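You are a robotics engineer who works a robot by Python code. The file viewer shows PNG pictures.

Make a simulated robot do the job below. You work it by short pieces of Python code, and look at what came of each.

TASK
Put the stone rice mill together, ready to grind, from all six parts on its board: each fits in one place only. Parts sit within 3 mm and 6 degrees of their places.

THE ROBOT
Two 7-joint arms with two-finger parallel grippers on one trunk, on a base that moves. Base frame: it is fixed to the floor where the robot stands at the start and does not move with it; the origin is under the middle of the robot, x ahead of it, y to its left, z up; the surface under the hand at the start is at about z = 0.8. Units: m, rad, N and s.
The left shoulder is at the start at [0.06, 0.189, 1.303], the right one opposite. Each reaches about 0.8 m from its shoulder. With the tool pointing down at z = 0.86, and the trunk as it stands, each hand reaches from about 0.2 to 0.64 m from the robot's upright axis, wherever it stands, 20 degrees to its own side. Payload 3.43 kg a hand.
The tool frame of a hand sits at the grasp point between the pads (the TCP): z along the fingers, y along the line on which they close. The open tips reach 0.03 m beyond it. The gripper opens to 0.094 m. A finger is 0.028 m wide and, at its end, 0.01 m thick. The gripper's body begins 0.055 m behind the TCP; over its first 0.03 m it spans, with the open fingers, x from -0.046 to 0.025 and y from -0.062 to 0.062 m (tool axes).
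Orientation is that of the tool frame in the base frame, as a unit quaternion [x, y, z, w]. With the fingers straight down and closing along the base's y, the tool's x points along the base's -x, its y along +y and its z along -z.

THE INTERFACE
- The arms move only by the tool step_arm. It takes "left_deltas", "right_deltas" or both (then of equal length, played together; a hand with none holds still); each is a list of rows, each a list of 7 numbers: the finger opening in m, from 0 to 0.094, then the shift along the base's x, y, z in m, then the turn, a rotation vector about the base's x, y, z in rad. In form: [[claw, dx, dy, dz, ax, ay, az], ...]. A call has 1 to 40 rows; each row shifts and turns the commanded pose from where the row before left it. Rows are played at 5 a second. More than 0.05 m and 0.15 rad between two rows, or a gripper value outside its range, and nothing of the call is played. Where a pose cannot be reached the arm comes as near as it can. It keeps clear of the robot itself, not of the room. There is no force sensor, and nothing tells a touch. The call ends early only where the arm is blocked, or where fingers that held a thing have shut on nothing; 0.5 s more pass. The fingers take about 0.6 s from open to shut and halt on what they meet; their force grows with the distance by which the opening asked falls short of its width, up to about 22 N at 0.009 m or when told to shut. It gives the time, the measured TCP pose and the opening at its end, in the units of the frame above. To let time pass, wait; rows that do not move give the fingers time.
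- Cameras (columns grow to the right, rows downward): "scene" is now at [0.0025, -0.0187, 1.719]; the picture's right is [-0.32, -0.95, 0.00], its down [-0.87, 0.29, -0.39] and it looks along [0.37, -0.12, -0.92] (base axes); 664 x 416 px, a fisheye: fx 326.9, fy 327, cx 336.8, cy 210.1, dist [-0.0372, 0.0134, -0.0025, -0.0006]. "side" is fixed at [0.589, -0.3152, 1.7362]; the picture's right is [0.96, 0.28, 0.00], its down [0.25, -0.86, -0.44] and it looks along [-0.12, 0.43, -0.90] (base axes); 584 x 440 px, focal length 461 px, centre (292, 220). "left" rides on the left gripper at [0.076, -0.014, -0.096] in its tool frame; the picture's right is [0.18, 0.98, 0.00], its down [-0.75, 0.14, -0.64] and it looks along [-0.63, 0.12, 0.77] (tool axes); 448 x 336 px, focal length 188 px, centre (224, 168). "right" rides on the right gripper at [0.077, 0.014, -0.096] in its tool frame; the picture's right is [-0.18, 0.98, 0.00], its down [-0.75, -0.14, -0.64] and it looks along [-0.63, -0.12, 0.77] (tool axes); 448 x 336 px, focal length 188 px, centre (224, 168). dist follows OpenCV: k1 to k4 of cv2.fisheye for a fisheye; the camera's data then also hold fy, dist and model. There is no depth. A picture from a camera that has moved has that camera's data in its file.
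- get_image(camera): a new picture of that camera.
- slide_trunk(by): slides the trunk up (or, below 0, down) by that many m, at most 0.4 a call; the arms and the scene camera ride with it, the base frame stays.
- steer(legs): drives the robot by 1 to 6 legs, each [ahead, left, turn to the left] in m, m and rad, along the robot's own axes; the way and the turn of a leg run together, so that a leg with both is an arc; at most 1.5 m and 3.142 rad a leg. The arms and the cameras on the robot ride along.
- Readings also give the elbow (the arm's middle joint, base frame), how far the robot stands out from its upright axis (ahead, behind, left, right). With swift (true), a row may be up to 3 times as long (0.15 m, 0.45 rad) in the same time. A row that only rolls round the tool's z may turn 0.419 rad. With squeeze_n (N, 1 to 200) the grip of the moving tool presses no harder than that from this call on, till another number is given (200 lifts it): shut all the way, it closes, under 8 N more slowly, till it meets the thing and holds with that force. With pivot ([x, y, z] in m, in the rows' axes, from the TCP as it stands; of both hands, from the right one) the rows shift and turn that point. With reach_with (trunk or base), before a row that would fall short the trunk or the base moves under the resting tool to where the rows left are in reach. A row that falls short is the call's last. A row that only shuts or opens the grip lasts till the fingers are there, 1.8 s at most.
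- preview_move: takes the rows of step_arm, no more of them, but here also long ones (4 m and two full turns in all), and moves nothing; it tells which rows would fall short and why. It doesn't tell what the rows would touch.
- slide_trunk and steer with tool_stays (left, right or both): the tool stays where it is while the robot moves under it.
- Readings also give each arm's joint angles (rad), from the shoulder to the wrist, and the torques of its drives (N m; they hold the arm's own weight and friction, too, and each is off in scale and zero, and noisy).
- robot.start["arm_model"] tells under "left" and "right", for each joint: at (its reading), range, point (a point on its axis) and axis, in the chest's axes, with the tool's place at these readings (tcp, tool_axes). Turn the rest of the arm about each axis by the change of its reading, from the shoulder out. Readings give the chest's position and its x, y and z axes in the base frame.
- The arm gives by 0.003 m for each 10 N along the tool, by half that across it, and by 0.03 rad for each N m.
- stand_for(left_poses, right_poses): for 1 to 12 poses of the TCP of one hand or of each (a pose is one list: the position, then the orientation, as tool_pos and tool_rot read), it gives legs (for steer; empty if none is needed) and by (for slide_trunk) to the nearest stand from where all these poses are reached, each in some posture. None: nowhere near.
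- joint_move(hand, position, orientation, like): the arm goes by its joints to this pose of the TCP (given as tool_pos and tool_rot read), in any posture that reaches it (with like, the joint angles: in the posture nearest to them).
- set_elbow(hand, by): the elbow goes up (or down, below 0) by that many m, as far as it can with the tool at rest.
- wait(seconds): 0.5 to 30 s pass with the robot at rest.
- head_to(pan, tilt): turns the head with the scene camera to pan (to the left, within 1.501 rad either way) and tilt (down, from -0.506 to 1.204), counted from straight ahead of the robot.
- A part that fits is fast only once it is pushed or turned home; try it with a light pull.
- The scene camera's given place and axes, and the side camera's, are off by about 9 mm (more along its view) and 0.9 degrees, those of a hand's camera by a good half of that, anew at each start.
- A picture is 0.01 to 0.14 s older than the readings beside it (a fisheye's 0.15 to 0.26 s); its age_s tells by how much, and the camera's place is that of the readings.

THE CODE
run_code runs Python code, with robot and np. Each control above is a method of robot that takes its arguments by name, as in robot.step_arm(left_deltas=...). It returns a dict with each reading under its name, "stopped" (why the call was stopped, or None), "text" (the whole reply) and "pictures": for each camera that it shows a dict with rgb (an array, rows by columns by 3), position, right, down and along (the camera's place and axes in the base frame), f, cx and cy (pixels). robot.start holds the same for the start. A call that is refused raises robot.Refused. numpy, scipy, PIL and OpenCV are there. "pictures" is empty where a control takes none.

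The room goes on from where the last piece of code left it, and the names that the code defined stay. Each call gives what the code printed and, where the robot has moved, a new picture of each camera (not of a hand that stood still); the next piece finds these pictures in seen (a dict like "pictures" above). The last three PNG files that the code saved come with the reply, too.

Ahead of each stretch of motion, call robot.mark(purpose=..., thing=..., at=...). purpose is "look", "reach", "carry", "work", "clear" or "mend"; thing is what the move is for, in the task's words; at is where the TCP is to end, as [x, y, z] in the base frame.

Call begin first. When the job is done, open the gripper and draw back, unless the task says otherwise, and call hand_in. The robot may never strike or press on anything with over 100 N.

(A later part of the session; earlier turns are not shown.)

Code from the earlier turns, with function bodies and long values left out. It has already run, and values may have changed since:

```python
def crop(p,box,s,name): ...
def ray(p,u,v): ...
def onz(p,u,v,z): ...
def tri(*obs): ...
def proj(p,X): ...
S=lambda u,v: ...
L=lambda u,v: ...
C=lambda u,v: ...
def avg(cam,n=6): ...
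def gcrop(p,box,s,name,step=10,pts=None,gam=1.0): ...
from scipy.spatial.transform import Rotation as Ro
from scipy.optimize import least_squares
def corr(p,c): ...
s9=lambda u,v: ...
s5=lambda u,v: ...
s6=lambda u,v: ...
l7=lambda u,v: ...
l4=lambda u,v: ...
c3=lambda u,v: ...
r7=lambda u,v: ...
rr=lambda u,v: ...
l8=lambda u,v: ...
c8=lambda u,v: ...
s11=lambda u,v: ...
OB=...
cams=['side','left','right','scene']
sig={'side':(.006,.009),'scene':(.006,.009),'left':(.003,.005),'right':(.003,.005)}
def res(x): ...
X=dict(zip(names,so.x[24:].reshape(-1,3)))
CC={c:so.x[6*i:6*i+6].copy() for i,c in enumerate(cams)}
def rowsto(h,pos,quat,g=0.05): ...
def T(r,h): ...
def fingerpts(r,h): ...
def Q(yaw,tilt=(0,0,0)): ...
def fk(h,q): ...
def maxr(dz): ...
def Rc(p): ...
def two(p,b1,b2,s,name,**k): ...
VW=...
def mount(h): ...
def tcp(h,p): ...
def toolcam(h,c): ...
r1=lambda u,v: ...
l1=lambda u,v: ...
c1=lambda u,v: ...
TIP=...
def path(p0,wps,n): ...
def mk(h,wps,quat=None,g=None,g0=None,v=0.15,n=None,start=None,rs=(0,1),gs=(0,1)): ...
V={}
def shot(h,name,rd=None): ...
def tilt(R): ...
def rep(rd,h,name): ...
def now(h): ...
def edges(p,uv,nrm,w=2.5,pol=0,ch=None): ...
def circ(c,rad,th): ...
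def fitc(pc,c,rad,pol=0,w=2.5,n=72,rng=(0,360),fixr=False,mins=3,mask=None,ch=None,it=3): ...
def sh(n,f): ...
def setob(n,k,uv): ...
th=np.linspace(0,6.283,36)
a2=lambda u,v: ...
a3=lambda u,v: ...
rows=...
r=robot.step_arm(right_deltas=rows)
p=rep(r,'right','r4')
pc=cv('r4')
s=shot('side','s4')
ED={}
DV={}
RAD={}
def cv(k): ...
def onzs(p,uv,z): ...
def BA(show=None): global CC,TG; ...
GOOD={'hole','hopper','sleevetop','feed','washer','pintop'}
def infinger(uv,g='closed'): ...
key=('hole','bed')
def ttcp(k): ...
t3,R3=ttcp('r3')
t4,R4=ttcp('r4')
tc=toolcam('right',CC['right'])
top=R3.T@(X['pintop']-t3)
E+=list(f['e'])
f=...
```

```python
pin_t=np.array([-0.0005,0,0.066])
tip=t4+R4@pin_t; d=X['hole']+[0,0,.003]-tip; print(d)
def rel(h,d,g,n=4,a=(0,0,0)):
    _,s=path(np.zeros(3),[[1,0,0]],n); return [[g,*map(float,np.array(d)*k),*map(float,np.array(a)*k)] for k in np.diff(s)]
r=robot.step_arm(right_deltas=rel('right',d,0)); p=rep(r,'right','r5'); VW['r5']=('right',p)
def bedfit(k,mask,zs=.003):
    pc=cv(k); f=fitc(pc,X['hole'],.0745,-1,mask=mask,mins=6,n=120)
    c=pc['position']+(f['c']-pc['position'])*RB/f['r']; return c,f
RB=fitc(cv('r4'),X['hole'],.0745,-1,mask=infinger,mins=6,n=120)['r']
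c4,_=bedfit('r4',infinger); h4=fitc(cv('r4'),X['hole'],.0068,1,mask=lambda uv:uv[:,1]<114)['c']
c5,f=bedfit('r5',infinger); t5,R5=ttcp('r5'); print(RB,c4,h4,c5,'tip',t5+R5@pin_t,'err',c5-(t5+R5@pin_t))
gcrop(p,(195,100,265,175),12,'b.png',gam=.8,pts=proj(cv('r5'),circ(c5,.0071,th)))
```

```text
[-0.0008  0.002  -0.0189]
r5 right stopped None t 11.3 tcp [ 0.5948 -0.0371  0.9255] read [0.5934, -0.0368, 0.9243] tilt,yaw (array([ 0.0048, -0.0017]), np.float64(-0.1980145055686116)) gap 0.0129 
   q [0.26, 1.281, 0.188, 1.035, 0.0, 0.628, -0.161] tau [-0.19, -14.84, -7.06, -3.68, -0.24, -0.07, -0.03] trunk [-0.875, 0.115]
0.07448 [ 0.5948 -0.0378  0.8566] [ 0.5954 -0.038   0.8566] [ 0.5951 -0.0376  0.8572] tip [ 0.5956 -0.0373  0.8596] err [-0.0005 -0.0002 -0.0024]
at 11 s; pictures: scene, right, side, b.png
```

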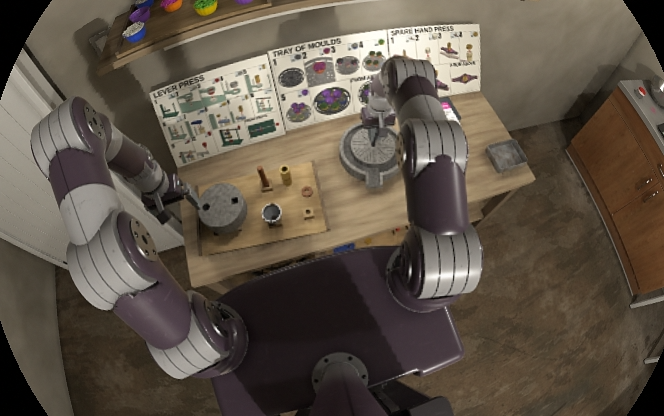

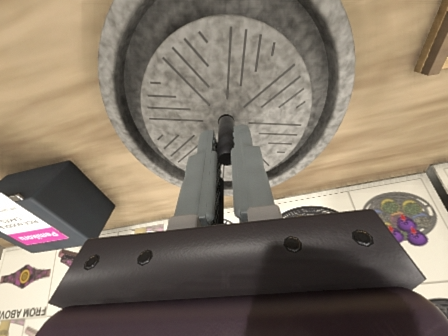

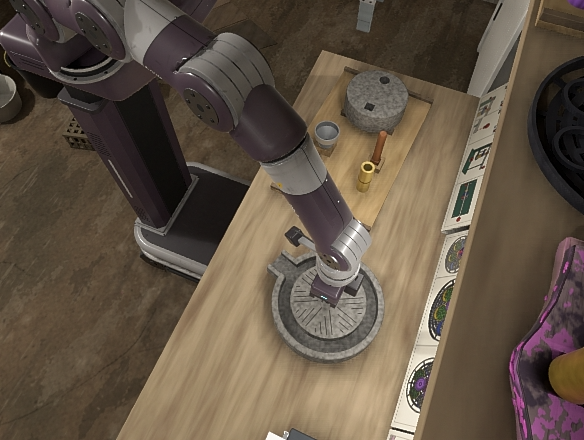

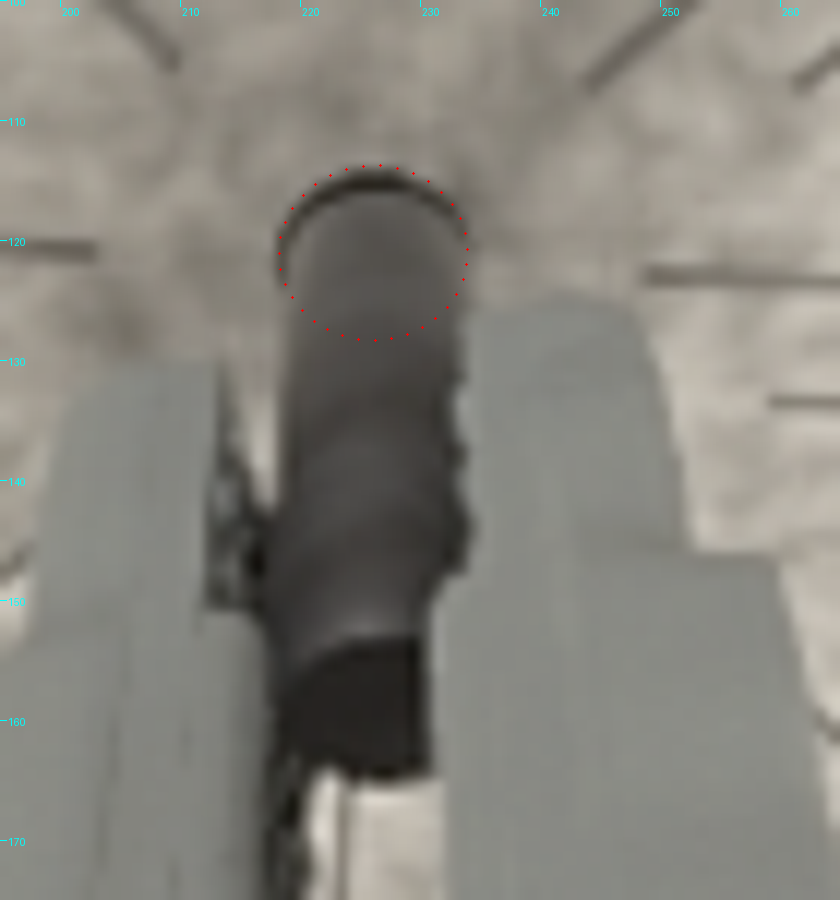

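```python
def jac(h,rd):
    q=np.array(rd[h+'_joint angles']); C=np.array(rd['chest axes']); 
    p0,R0,_=fk(h,q); J=[]
    hd=rd['robot x, y, heading'][2]; C=Ro.from_rotvec([0,0,hd]).as_matrix()
    for i in range(7):
        q2=q.copy(); q2[i]+=1e-5; p,R,_=fk(h,q2); J.append(np.r_[C@(p-p0),C@Ro.from_matrix(R@R0.T).as_rotvec()]/1e-5)
    return np.array(J)
def force(h,rd,r0):
    J=jac(h,rd)[:,:3]; dt=np.array(rd[h+'_joint torques'])-r0[h+'_joint torques']; w=1/np.array([.3,.4,.4,.4,.1,.1,.1])
    return np.linalg.lstsq(J*w[:,None],dt*w,rcond=None)[0].round(1)
rfree=r
def look(name):
    p=rep(r,'right',name); VW[name]=('right',p); c,f=bedfit(name,infinger); t,R=ttcp(name); print('   tcp-bed',t-c,'F',force('right',r,rfree)); VW.pop(name); return t-c
r=robot.step_arm(right_deltas=[[0,-.0003,-.0002,-.002,0,0,0]]+rel('right',[0,0,-.008],0,2)); e=look('r6')
if e[2]<0.0595:
    r=robot.step_arm(right_deltas=rel('right',[0,0,-.018],0,4)); e=look('r7')
    gcrop(V['r7'],(195,100,265,175),12,'b.png',gam=.8)
```

```text
r6 right stopped None t 12.2 tcp [ 0.5953 -0.0373  0.9175] read [0.5944, -0.0377, 0.9165] tilt,yaw (array([ 0.0074, -0.0051]), np.float64(-0.20097442279360891)) gap 0.0129 
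   q [0.258, 1.306, 0.19, 1.018, -0.002, 0.616, -0.157] tau [-0.94, -14.26, -7.15, -3.54, -0.12, 0.47, 0.07] trunk [-0.875, 0.115]
   tcp-bed [-0.0003  0.0006  0.0593] F [-1.7  2.1  1.7]
r7 right stopped None t 13.4 tcp [ 0.5958 -0.0376  0.8983] read [0.594, -0.0372, 0.8975] tilt,yaw (array([ 0.0062, -0.0032]), np.float64(-0.20190623905711924)) gap 0.0129 
   q [0.258, 1.367, 0.182, 0.967, -0.002, 0.616, -0.157] tau [-0.69, -13.16, -6.07, -2.76, -0.21, 0.36, 0.11] trunk [-0.875, 0.115]
   tcp-bed [-0.0001  0.0005  0.0413] F [-1.6  1.4 -1.3]
at 13 s; pictures: scene, right, side, b.png
```

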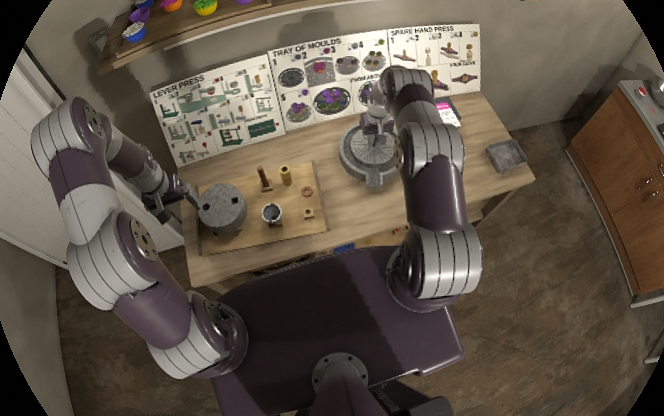

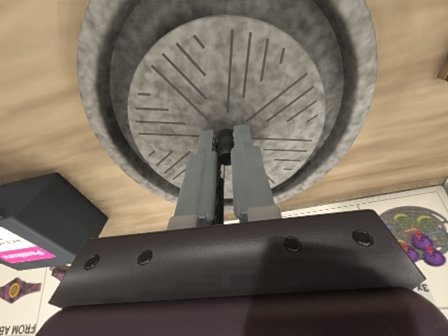

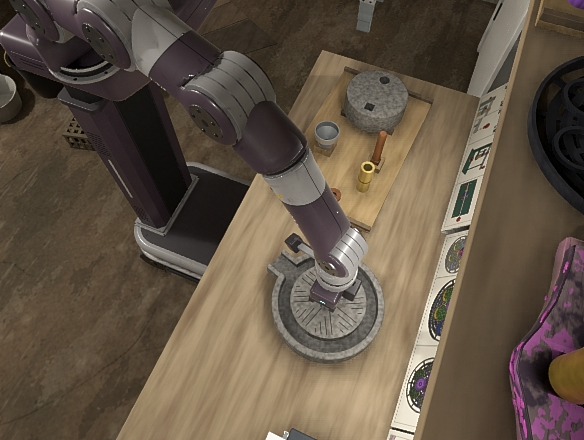

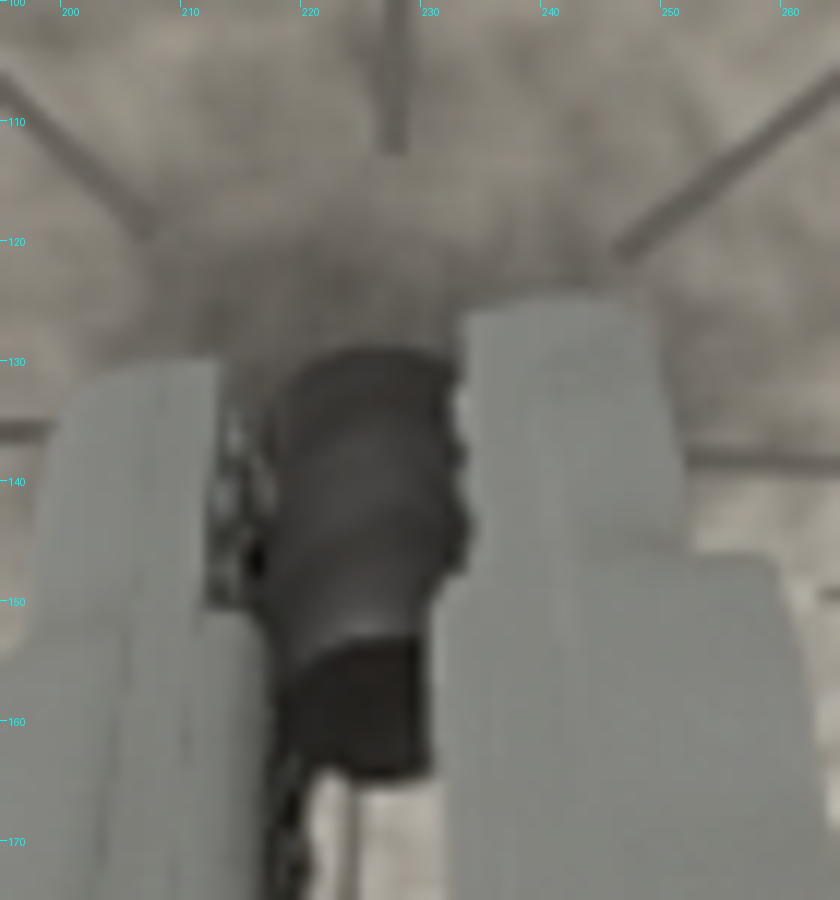

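```python
robot.mark(purpose="work",thing="press the pivot pin home",at=[0.595,-0.0377,0.893])
r=robot.step_arm(right_deltas=rel('right',[0,0,-.006],0,3)); e=look('r8')
gcrop(V['r8'],(195,100,265,175),12,'b.png',gam=.8)
```

```text
r8 right stopped None t 14.1 tcp [ 0.5958 -0.0375  0.8981] read [0.594, -0.0371, 0.8974] tilt,yaw (array([ 0.0065, -0.0045]), np.float64(-0.2018547941697271)) gap 0.0129 
   q [0.258, 1.379, 0.175, 0.953, -0.002, 0.625, -0.157] tau [-0.81, -8.25, -3.26, -1.29, -0.07, -0.05, 0.13] trunk [-0.875, 0.115]
   tcp-bed [-0.0001  0.0006  0.0412] F [  0.6   1.2 -12.5]
at 14 s; pictures: scene, side, b.png
```

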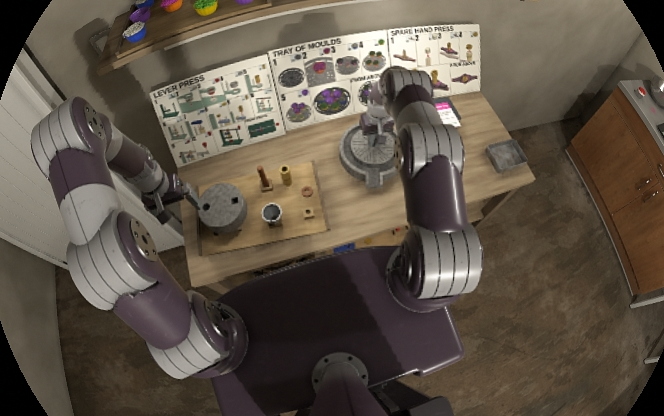

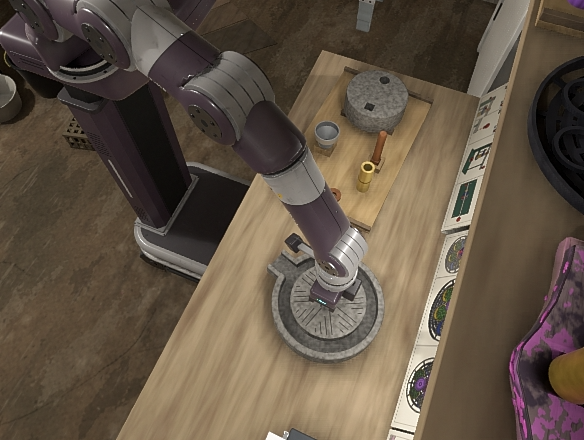

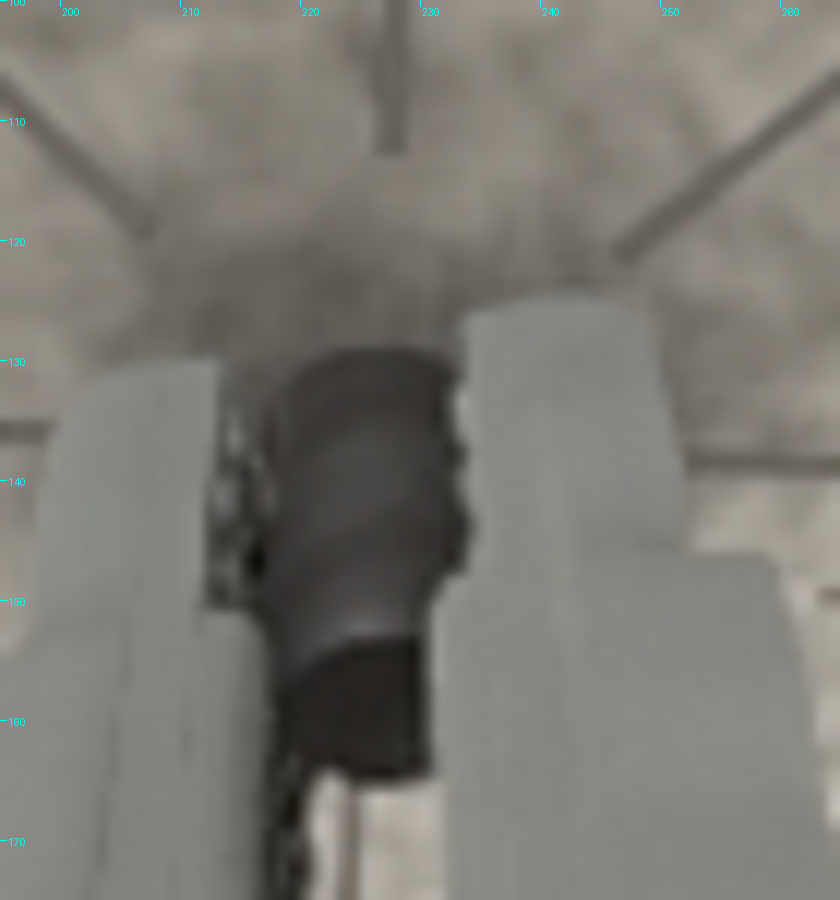

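```python
pc=cv('r4'); th=np.linspace(0,6.283,60)
gcrop(V['r4'],(215,98,241,122),30,'a.png',gam=.5,pts=np.vstack([proj(pc,circ(h4,.0071,th)),proj(pc,circ(h4-[0,0,.025],.0071,th))]))
for dz in(.02,.025,.03,.035): print(dz,proj(pc,circ(h4-[0,0,dz],.0071,th))[:,1].max())
print(V['r4']['rgb'][102:118,226:230].mean((1,2)))
```

```text
0.02 110.33157794159828
0.025 108.49065669007285
0.03 106.71631960062194
0.035 105.00501842404509
[144.     146.75    80.6667  16.25     0.       0.       3.5     15.9167  17.      17.5     18.4167  16.6667  17.5     28.8333  57.8333  65.5833]
at 14 s; pictures: a.png
```

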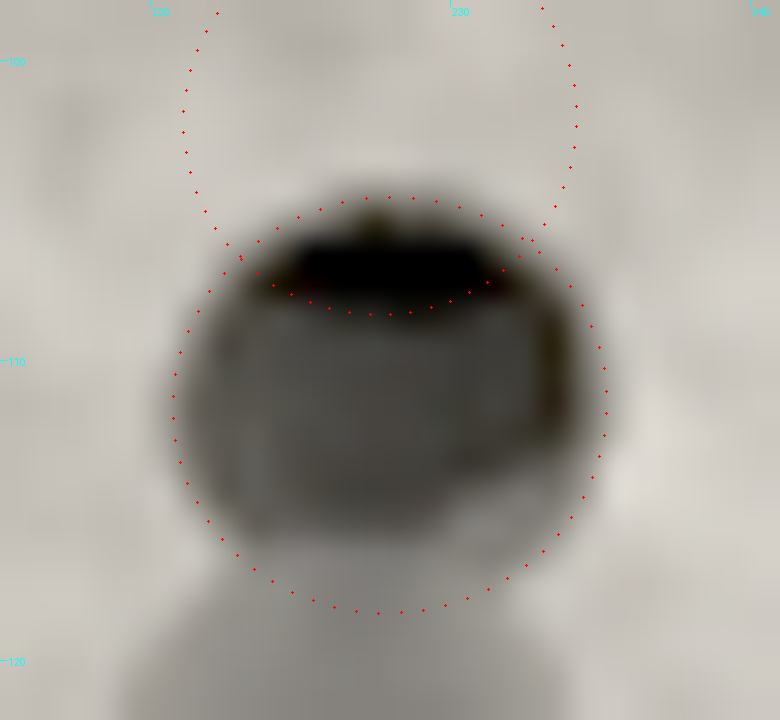

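```python
r=robot.step_arm(right_deltas=rel('right',[0,0,-.006],0,2)); e=look('r9')
robot.mark(purpose="work",thing="try the pivot pin with a light pull",at=[0.595,-0.0377,0.90])
r=robot.step_arm(right_deltas=rel('right',[0,0,.015],0,3)); e=look('r10')
two(V['r9'],(195,100,265,175),(195,100,196,101),10,'a.png',gam=.8);two(V['r10'],(195,100,265,175),(195,100,196,101),10,'b.png',gam=.8)
```

```text
r9 right stopped None t 14.9 tcp [ 0.5963 -0.0376  0.8937] read [0.5952, -0.0378, 0.892] tilt,yaw (array([ 0.01  , -0.0036]), np.float64(-0.1974376251345844)) gap 0.0129 
   q [0.26, 1.4, 0.169, 0.934, -0.002, 0.627, -0.159] tau [-0.51, -7.17, -2.45, -1.14, -0.18, -0.05, 0.17] trunk [-0.875, 0.115]
   tcp-bed [0.0007 0.0004 0.0361] F [  0.4   0.5 -14.6]
r10 right stopped None t 16.0 tcp [ 0.5951 -0.0371  0.9003] read [0.5946, -0.038, 0.8996] tilt,yaw (array([ 0.01  , -0.0057]), np.float64(-0.20120588268754142)) gap 0.0129 
   q [0.258, 1.354, 0.187, 0.977, -0.002, 0.609, -0.155] tau [-0.5, -12.76, -6.48, -2.5, -0.08, 0.92, 0.02] trunk [-0.875, 0.115]
   tcp-bed [0.     0.0004 0.0432] F [-3.9  2.3  1.1]
at 16 s; pictures: scene, side, a.png, b.png
```

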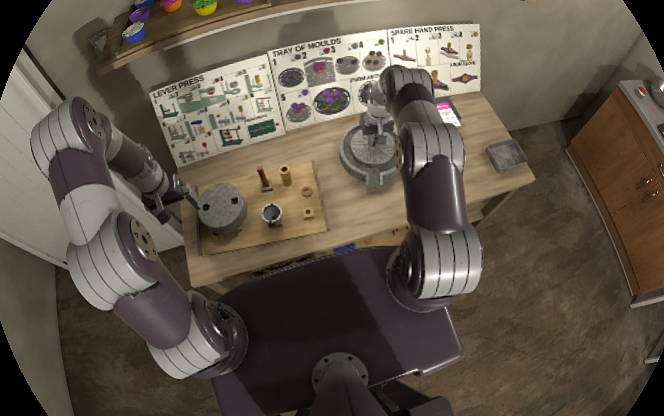

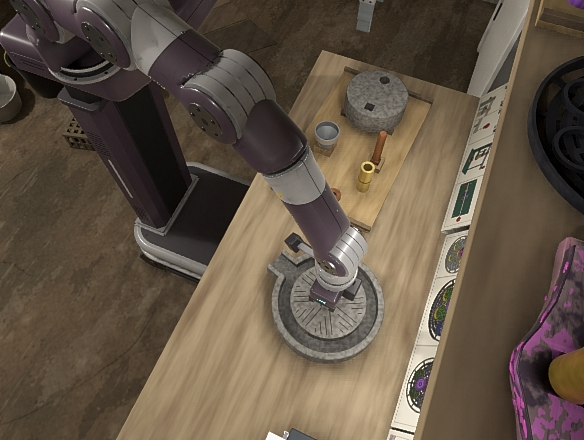

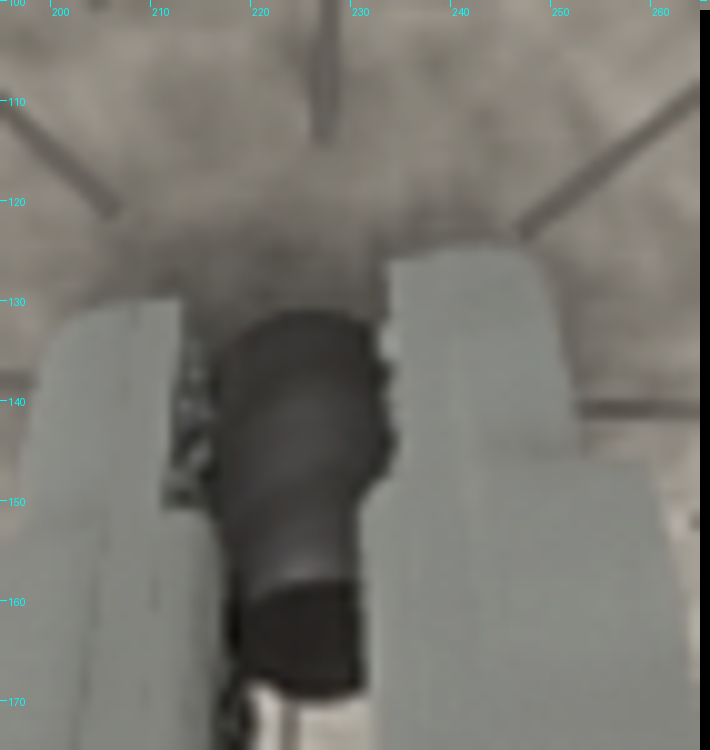

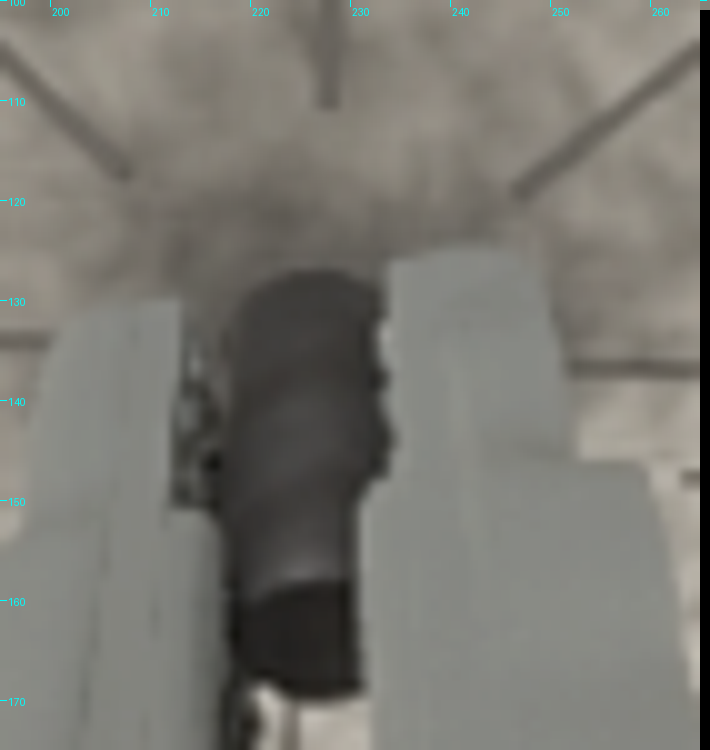

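```python
robot.mark(purpose="work",thing="seat the pivot pin on the floor of its hole",at=[0.595,-0.0377,0.893])
r=robot.step_arm(right_deltas=rel('right',[0.0004,-0.0003,-.0095],0,3)); e=look('r11')
robot.mark(purpose="clear",thing="pivot pin",at=[0.595,-0.0377,0.893])
r=robot.step_arm(right_deltas=[[0.035,0,0,0,0,0,0]]); p=rep(r,'right','r12')
robot.mark(purpose="reach",thing="washer of the rice mill",at=[0.5427,0.2183,0.840])
rows=mk('right',[[0.5955,-0.0377,0.925],[0.592,-0.025,0.945],[0.555,0.14,0.94],[0.5427,0.2183,0.875]],Q(1.38),g=0.058,g0=0.035,v=0.14,rs=(.15,.92),n=19)
print(np.abs(np.array(rows)).max(0))
r=robot.step_arm(right_deltas=rows); p=rep(r,'right','r13'); VW['r13']=('right',p)
pc=cv('r13')
gcrop(p,(100,40,350,230),4,'a.png',pts=np.vstack([proj(pc,circ(X['washer'],.0177,th)),proj(pc,circ(X['hopper'],.0262,th)),proj(pc,np.array([X[n] for n in('ph1','ph2','pb1','rail2','rail3','sleevetop')]))]),gam=.8)
gcrop(V['r12'],(185,100,275,190),9,'b.png',gam=.8)
```

```text
r11 right stopped None t 17.0 tcp [ 0.5959 -0.037   0.8928] read [0.5948, -0.0387, 0.8922] tilt,yaw (array([ 0.0112, -0.0044]), np.float64(-0.20066395521972424)) gap 0.0129 
   q [0.26, 1.386, 0.18, 0.948, -0.002, 0.614, -0.159] tau [-0.68, -11.6, -5.53, -2.28, -0.11, 0.65, 0.1] trunk [-0.875, 0.115]
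   tcp-bed [-0.      0.0002  0.0361] F [-2.6  2.1 -2.6]
r12 right stopped None t 17.6 tcp [ 0.5944 -0.0368  0.8909] read [0.594, -0.0368, 0.8904] tilt,yaw (array([-0.0032,  0.0007]), np.float64(-0.19954611175871942)) gap 0.0346 
   q [0.258, 1.398, 0.173, 0.937, 0.0, 0.63, -0.159] tau [-0.19, -14.45, -6.92, -3.57, -0.18, -0.01, 0.04] trunk [-0.875, 0.115]
[0.058  0.0062 0.0276 0.0152 0.0002 0.0003 0.1571]
Traceback (most recent call last):
  File "code23", line 9, in <module>
    r=robot.step_arm(right_deltas=rows); p=rep(r,'right','r13'); VW['r13']=('right',p)
Refused: row 9 steps farther than a row can; nothing moved
at 18 s; pictures: scene, right, side
```

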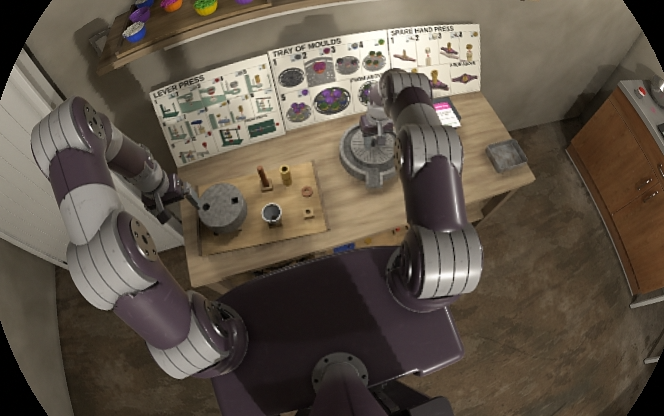

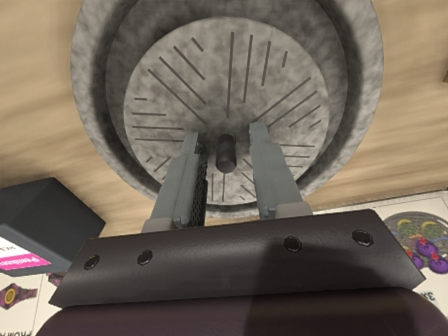

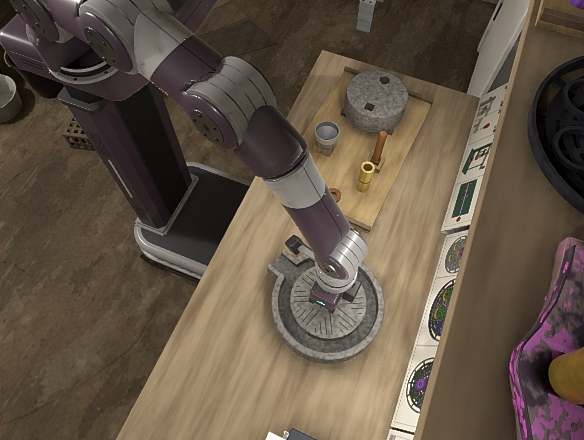

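```python
robot.mark(purpose="reach",thing="washer of the rice mill",at=[0.5427,0.2183,0.840])
rows=mk('right',[[0.5945,-0.037,0.925],[0.592,-0.025,0.945],[0.555,0.14,0.94],[0.5427,0.2183,0.875]],Q(1.38),g=0.058,g0=0.035,v=0.14,rs=(.12,.93),n=20)
print(np.abs(np.array(rows)).max(0))
r=robot.step_arm(right_deltas=rows); p=rep(r,'right','r13'); VW['r13']=('right',p)
pc=cv('r13')
gcrop(p,(100,40,350,230),4,'a.png',pts=np.vstack([proj(pc,circ(X['washer'],.0177,th)),proj(pc,circ(X['hopper'],.0262,th)),proj(pc,np.array([X[n] for n in('ph1','ph2','pb1','rail2','rail3','sleevetop')]))]),gam=.8)
gcrop(V['r12'],(185,100,275,190),9,'b.png',gam=.8)
```

```text
[0.058  0.0061 0.0263 0.0153 0.0002 0.0003 0.1415]
r13 right stopped None t 22.5 tcp [0.5425 0.2184 0.8758] read [0.5433, 0.217, 0.8749] tilt,yaw (array([-0.0033,  0.0066]), np.float64(1.3746106117038632)) gap 0.0587 
   q [-0.278, 1.189, 0.391, 1.23, 0.028, 0.33, -1.223] tau [-0.54, -12.47, -6.4, -2.6, -0.23, -0.01, 0.05] trunk [-0.875, 0.115]
at 23 s; pictures: scene, right, side, a.png, b.png
```

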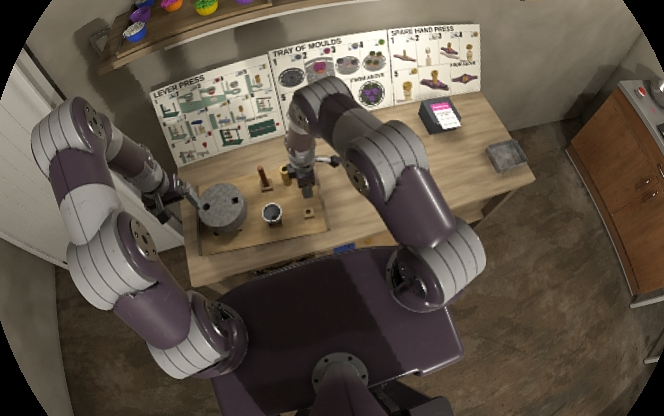

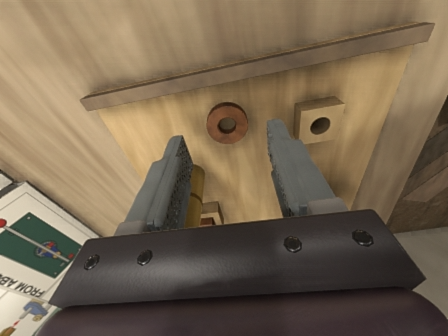

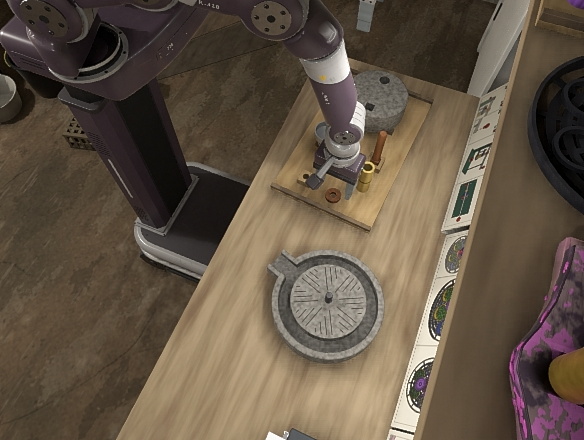

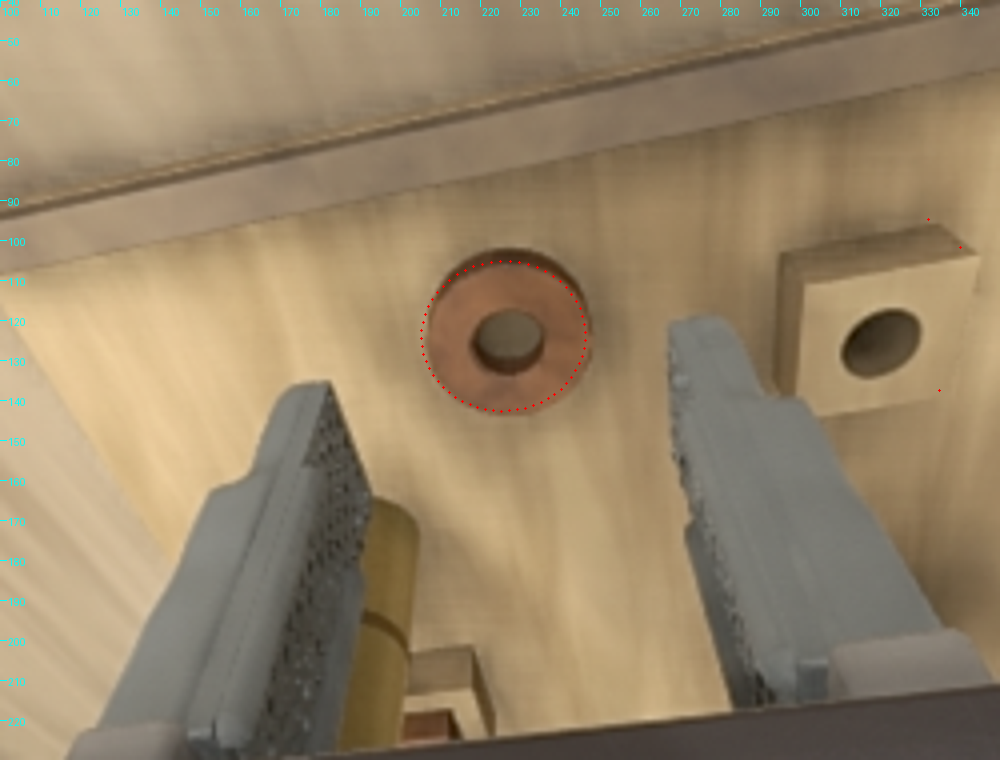

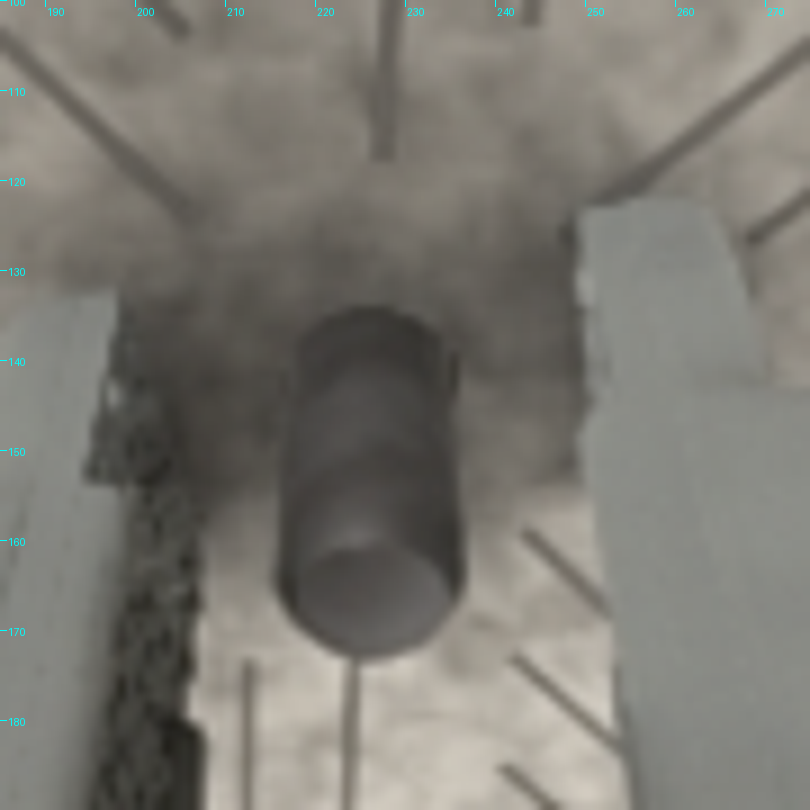

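```python
a13=lambda u,v:('r13',100+u/4,40+v/4)
OB['ph1']=[o for o in OB['ph1'] if o[0]!='side']+[a13(978,254)]; OB['pb1']+=[a13(938,224)]
key=('washer','wo'); ED[key]={}; RAD[key]=.0177
for k in('r13','r2','right1','left'):
    f=fitc(cv(k),X['washer'],.0177,-1,ch=[1,-1,0],mins=1.5); sh('wo '+k,f)
    pcx=cv(k); a0=np.degrees(np.arctan2(*(X['washer']-pcx['position'])[[1,0]]))
    f=fitc(cv(k),f['c'],.0177,1,rng=(a0-85,a0+85),n=24); sh('   far half',f); ED[key][k]=f['e']
f=fitc(cv('r13'),X['washer'],.0074,1,ch=[1,-1,0],mins=1.5); sh('wi',f); setob('washer','r13',f['uv'])
X['holder']=np.array([.4722,.2419,.8237])
for k,rg in(('r2',(130,270)),('r3',(130,270)),('r13',(0,360))):
    f=fitc(cv(k),X['holder'],.0081,1,rng=rg,fixr=k!='r13',w=3); sh('holder',f); setob('holder',k,f['uv'])
GOOD.add('holder')
BA(['washer','holder','pb1','ph1','hole'])
pc=cv('r13')
for dz in(.006,.007,.008): 
    f=fitc(pc,X['washer']-[0,0,dz],RAD[key],1,rng=(200,320),fixr=True); sh('bottom %s'%dz,f)
t,R=ttcp('r13'); print(t,tilt(R),R.T@(X['washer']-t))
```

```text
wo r13 [0.5418 0.2196 0.8163] r 0.01779 uv [227.44 126.24] n 71 rms 0.00025
   far half [0.5418 0.2198 0.8163] r 0.01819 uv [227.49 126.45] n 24 rms 0.00015
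wo r2 [0.5428 0.2181 0.8163] r 0.01769 uv [222.69 167.02] n 72 rms 0.00021
   far half [0.5429 0.2182 0.8163] r 0.01816 uv [222.86 167.1 ] n 24 rms 0.00019
wo right1 [0.5433 0.2178 0.8163] r 0.01757 uv [217.37 136.17] n 72 rms 0.00036
   far half [0.5424 0.2184 0.8163] r 0.01895 uv [217.54 135.76] n 24 rms 2e-05
wo left [0.5437 0.2186 0.8163] r 0.01751 uv [183.55 133.24] n 72 rms 0.00033
   far half [0.5429 0.2186 0.8163] r 0.01876 uv [183.59 132.87] n 24 rms 2e-05
wi [0.5421 0.2192 0.8163] r 0.00768 uv [226.9 126. ] n 72 rms 0.00027
holder [0.4721 0.2418 0.8237] r 0.0081 uv [225.15 114.12] n 72 rms 0.00014
holder [0.4721 0.2419 0.8237] r 0.0081 uv [226.72 132.21] n 72 rms 0.00012
holder [0.4692 0.2448 0.8237] r 0.00788 uv [320.29 126.19] n 72 rms 0.0001
cost 47.9 [(('left', -1, -1), -3.0)]
side [ 0.0049 -0.0006  0.0011  0.0032  0.0058 -0.009 ] [0.004  0.0034 0.0025 0.0034 0.004  0.0025]
left [0.0003 0.0031 0.0126 0.0021 0.0025 0.0026] [0.0004 0.0008 0.0013 0.003  0.0023 0.0017]
right [-0.0016 -0.0028  0.0057  0.004  -0.0014  0.0009] [0.0003 0.0007 0.0013 0.0022 0.0018 0.0015]
scene [-0.0093 -0.0051 -0.0164  0.0097 -0.0019 -0.0104] [0.0045 0.0052 0.0037 0.0052 0.0048 0.0031]
tip [0.0139 0.0477 0.0299] {('hole', 'bed'): 0.07451, ('washer', 'wo'): 0.01845}
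washer [0.5421 0.2185 0.8172]
hole [ 0.5942 -0.0376  0.8575]
ph1 [0.4519 0.2304 0.8256]
pb1 [0.4519 0.2301 0.8093]
holder [0.4704 0.2423 0.8268]
r3 [-0.0004  0.0002  0.0003 -0.0002 -0.     -0.0008]
r4 [-0.0003 -0.0002 -0.0003  0.0004 -0.0005 -0.0002]
r5 [ 0. -0. -0.  0. -0.  0.]
r13 [-0.0004 -0.0001  0.0002  0.0002 -0.0008 -0.0001]
bottom 0.006 [0.5418 0.2184 0.8112] r 0.01845 uv [227.43 122.64] n 72 rms 0.00013
bottom 0.007 [0.5419 0.2187 0.8102] r 0.01845 uv [227.38 122.51] n 72 rms 0.00013
bottom 0.008 [0.5421 0.219  0.8092] r 0.01845 uv [227.35 122.37] n 72 rms 0.00013
[0.5429 0.2182 0.8756] (array([-0.0027,  0.0062]), np.float64(1.374216035249192)) [0.0003 0.0006 0.0584]
at 23 s; pictures: none, as the robot has not moved
```

```python
rows=rel('right',[-.0007,.0002,-.0342],0.052,5,(-.004,-.002,0))+[[0,0,0,0,0,0,0]]
r0=r; r=robot.step_arm(right_deltas=rows); p=rep(r,'right','r14'); print(force('right',r,r0)); VW['r14']=('right',p)
pc=cv('r14')
gcrop(p,(170,90,290,200),8,'a.png',pts=np.vstack([proj(pc,circ(X['washer'],.018,th)),proj(pc,circ(X['washer'],.0075,th))]),gam=.7)
```

```text
r14 right stopped None t 24.8 tcp [0.5427 0.2173 0.8423] read [0.5414, 0.2173, 0.8409] tilt,yaw (array([-0.0005,  0.001 ]), np.float64(1.376460460210355)) gap 0.0348 
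   q [-0.281, 1.3, 0.377, 1.141, 0.007, 0.321, -1.201] tau [-0.2, -13.26, -5.94, -2.2, -0.22, 0.0, 0.1] trunk [-0.875, 0.115]
[-0.3 -0.7  1.2]
at 25 s; pictures: scene, right, side, a.png
```

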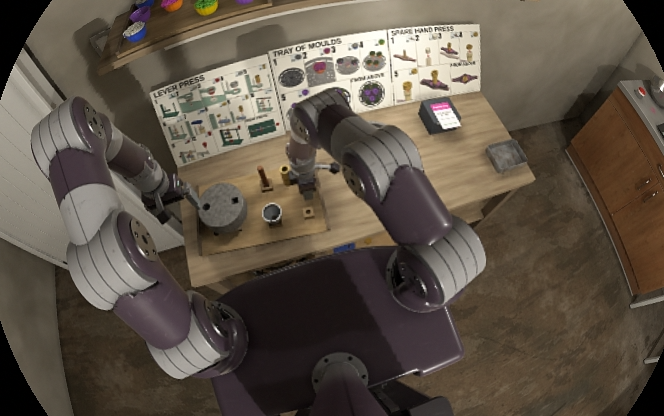

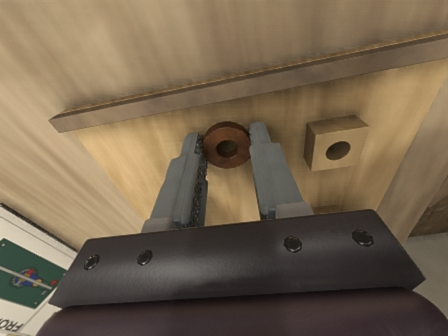

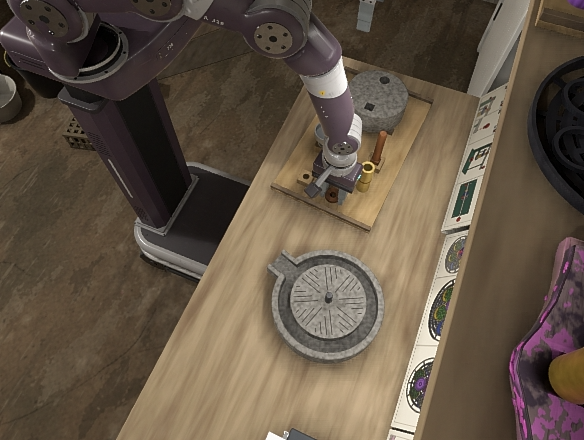

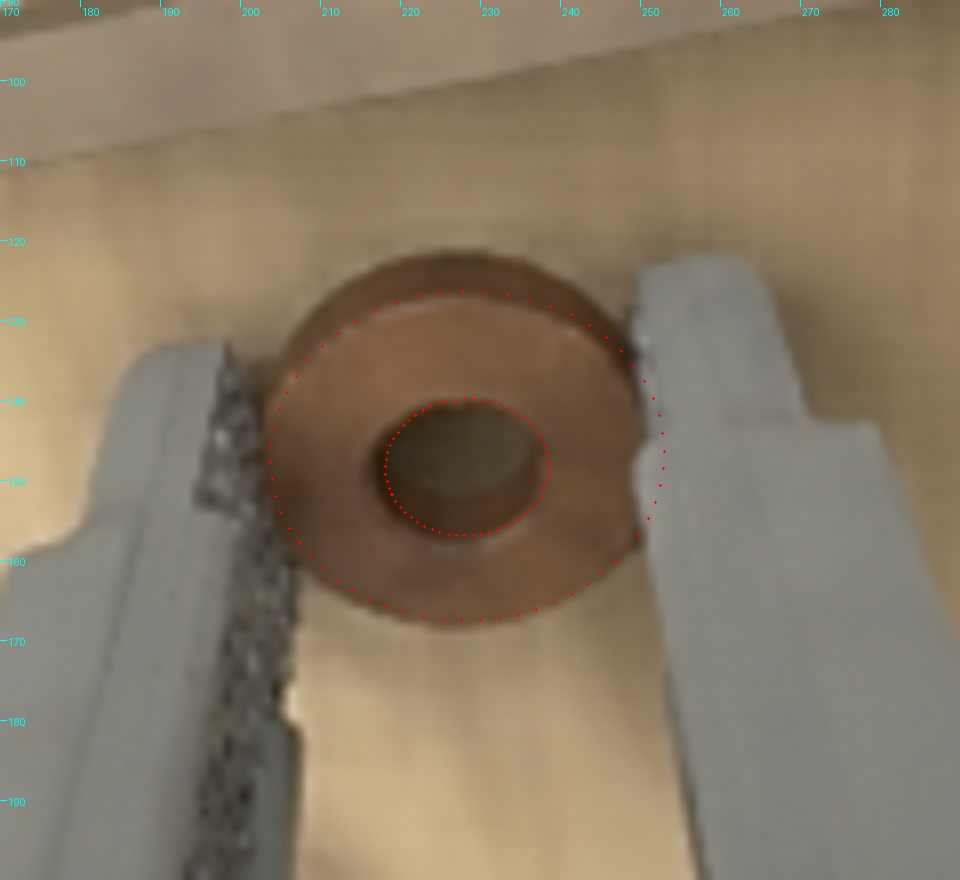

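```python
tc=toolcam('right',CC['right']); tc['rgb']=V['r14']['rgb']
f=fitc(tc,[0,0,.0247],.0076,1,ch=[1,-1,0],mins=1); sh('washer in tool',f); wash_t=f['c']
robot.mark(purpose="carry",thing="washer onto the pivot pin",at=[0.5945,-0.038,0.889])
rows=mk('right',[[0.5427,0.215,0.87],[0.55,0.18,0.915],[0.583,0.03,0.945],[0.5945,-0.0385,0.929]],None,g=0,v=0.15)
r=robot.step_arm(right_deltas=rows); p=rep(r,'right','r15'); VW['r15']=('right',p); rfree=r
inf2=lambda uv:~((uv[:,1]>116)&(uv[:,0]>158)&(uv[:,0]<290))&(uv[:,1]<205)
c,f=bedfit('r15',inf2); t,R=ttcp('r15'); print('bed',c,'washer',t+R@wash_t)
VW['r12']=('right',V['r12']); c12,_=bedfit('r12',inf2); f=fitc(cv('r12'),c12+[0,0,.0295],.0056,1,rng=(-70,50),fixr=True); print('pin top rel. bed',f['c']-c12)
tc['rgb']=p['rgb']; f=fitc(tc,[0,0,.0247],.0178,-1,ch=[1,-1,0],mins=1,rng=(120,240),fixr=True); sh('washer in tool now',f)
gcrop(p,(170,90,290,200),8,'a.png',pts=np.vstack([proj(cv('r15'),circ(c+[0,0,.0295],.0055,th)),proj(tc,circ(wash_t,.0076,th))]),gam=.7)
```

```text
washer in tool [-0.0012 -0.0002  0.0247] r 0.00788 uv [227.14 149.51] n 70 rms 0.00036
r15 right stopped None t 28.0 tcp [ 0.5936 -0.0375  0.9267] read [0.5941, -0.037, 0.9281] tilt,yaw (array([0.0014, 0.0042]), np.float64(1.3785720967014672)) gap 0.0348 
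   q [0.264, 1.262, 0.23, 1.002, 0.009, 0.646, -1.747] tau [-0.99, -14.03, -7.24, -4.22, -0.21, -0.03, 0.08] trunk [-0.875, 0.115]
bed [ 0.5933 -0.0374  0.8569] washer [ 0.594  -0.0363  0.902 ]
pin top rel. bed [ 0.0004 -0.0004  0.0295]
washer in tool now [-0.0015 -0.      0.0247] r 0.0178 uv [227.38 149.84] n 72 rms 0.00016
at 28 s; pictures: scene, right, side, a.png
```

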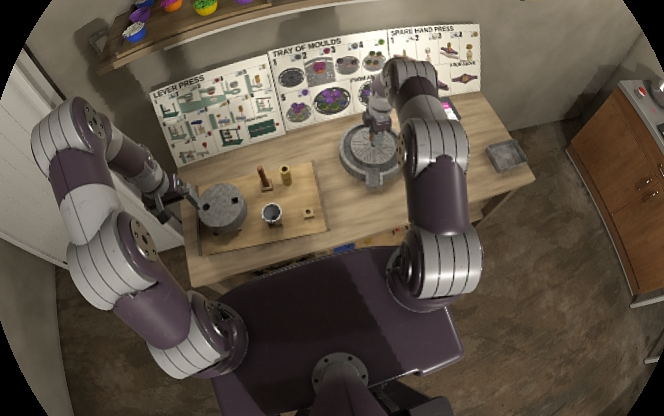

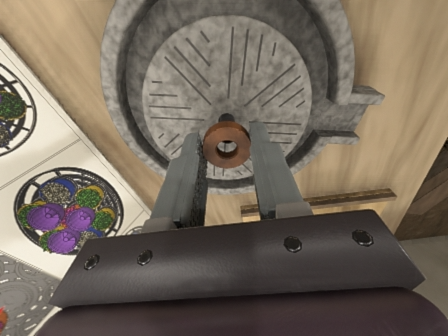

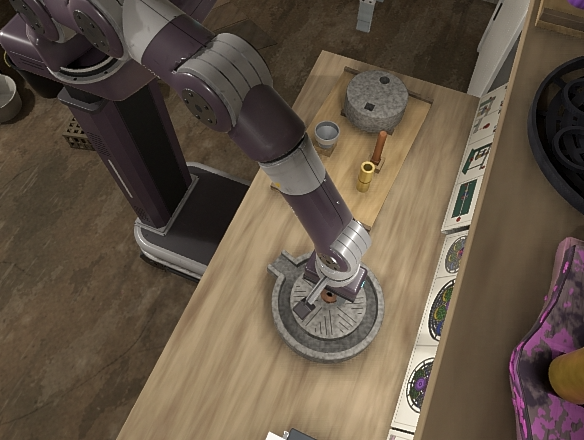

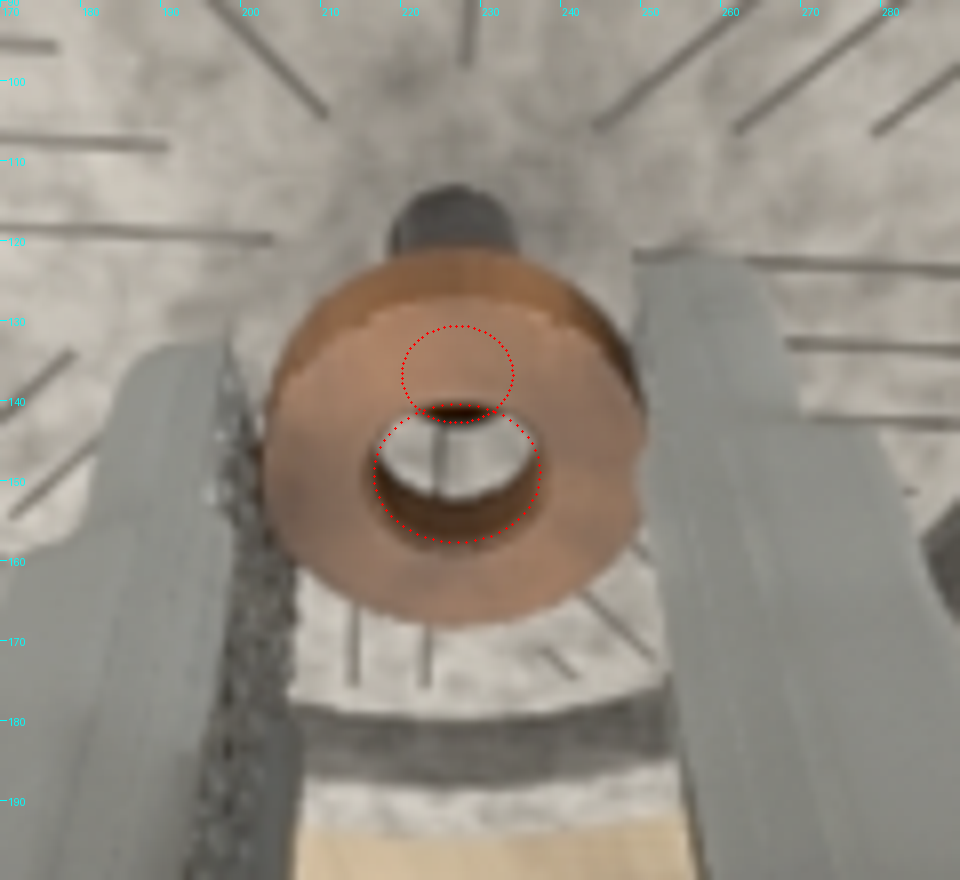

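```python
def look(name,m=inf2):
    p=rep(r,'right',name); VW[name]=('right',p); c,f=bedfit(name,m); t,R=ttcp(name); print('   tcp-bed',t-c,'F',force('right',r,rfree)); VW.pop(name); return t-c
rows=[[0,-.0003,-.0009,-.002,0,0,0],[0,-.0001,-.0004,-.003,0,0,0]]+[[0,0,0,-.004,0,0,0]]*3
r=robot.step_arm(right_deltas=rows); e=look('r16')
if e[2]<0.0542 and abs(force('right',r,rfree)[2])<4:
    r=robot.step_arm(right_deltas=rel('right',[0,0,0.0312-e[2]],0,4)); e=look('r17')
    gcrop(V['r17'],(170,90,290,200),8,'b.png',gam=.7)
gcrop(V['r16'],(170,90,290,200),8,'a.png',gam=.7)
```

```text
r16 right stopped None t 29.4 tcp [ 0.5938 -0.0402  0.9099] read [0.5947, -0.0392, 0.9108] tilt,yaw (array([0.0031, 0.0027]), np.float64(1.3774154012793738)) gap 0.0348 
   q [0.265, 1.314, 0.223, 0.96, 0.01, 0.639, -1.751] tau [-0.46, -14.35, -6.89, -3.66, -0.25, -0.05, 0.13] trunk [-0.875, 0.115]
   tcp-bed [-0.0002 -0.0011  0.0531] F [-0.4 -0.7  0. ]
r17 right stopped None t 30.5 tcp [ 0.5929 -0.0385  0.8901] read [0.593, -0.0385, 0.8904] tilt,yaw (array([0.0026, 0.0016]), np.float64(1.3780183909689254)) gap 0.0348 
   q [0.265, 1.389, 0.208, 0.901, 0.01, 0.642, -1.751] tau [-0.22, -12.91, -6.92, -3.45, -0.24, -0.23, 0.03] trunk [-0.875, 0.115]
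   tcp-bed [-0.0005 -0.001   0.0335] F [ 0.4 -1.3 -2.9]
at 31 s; pictures: scene, right, side, b.png, a.png
```

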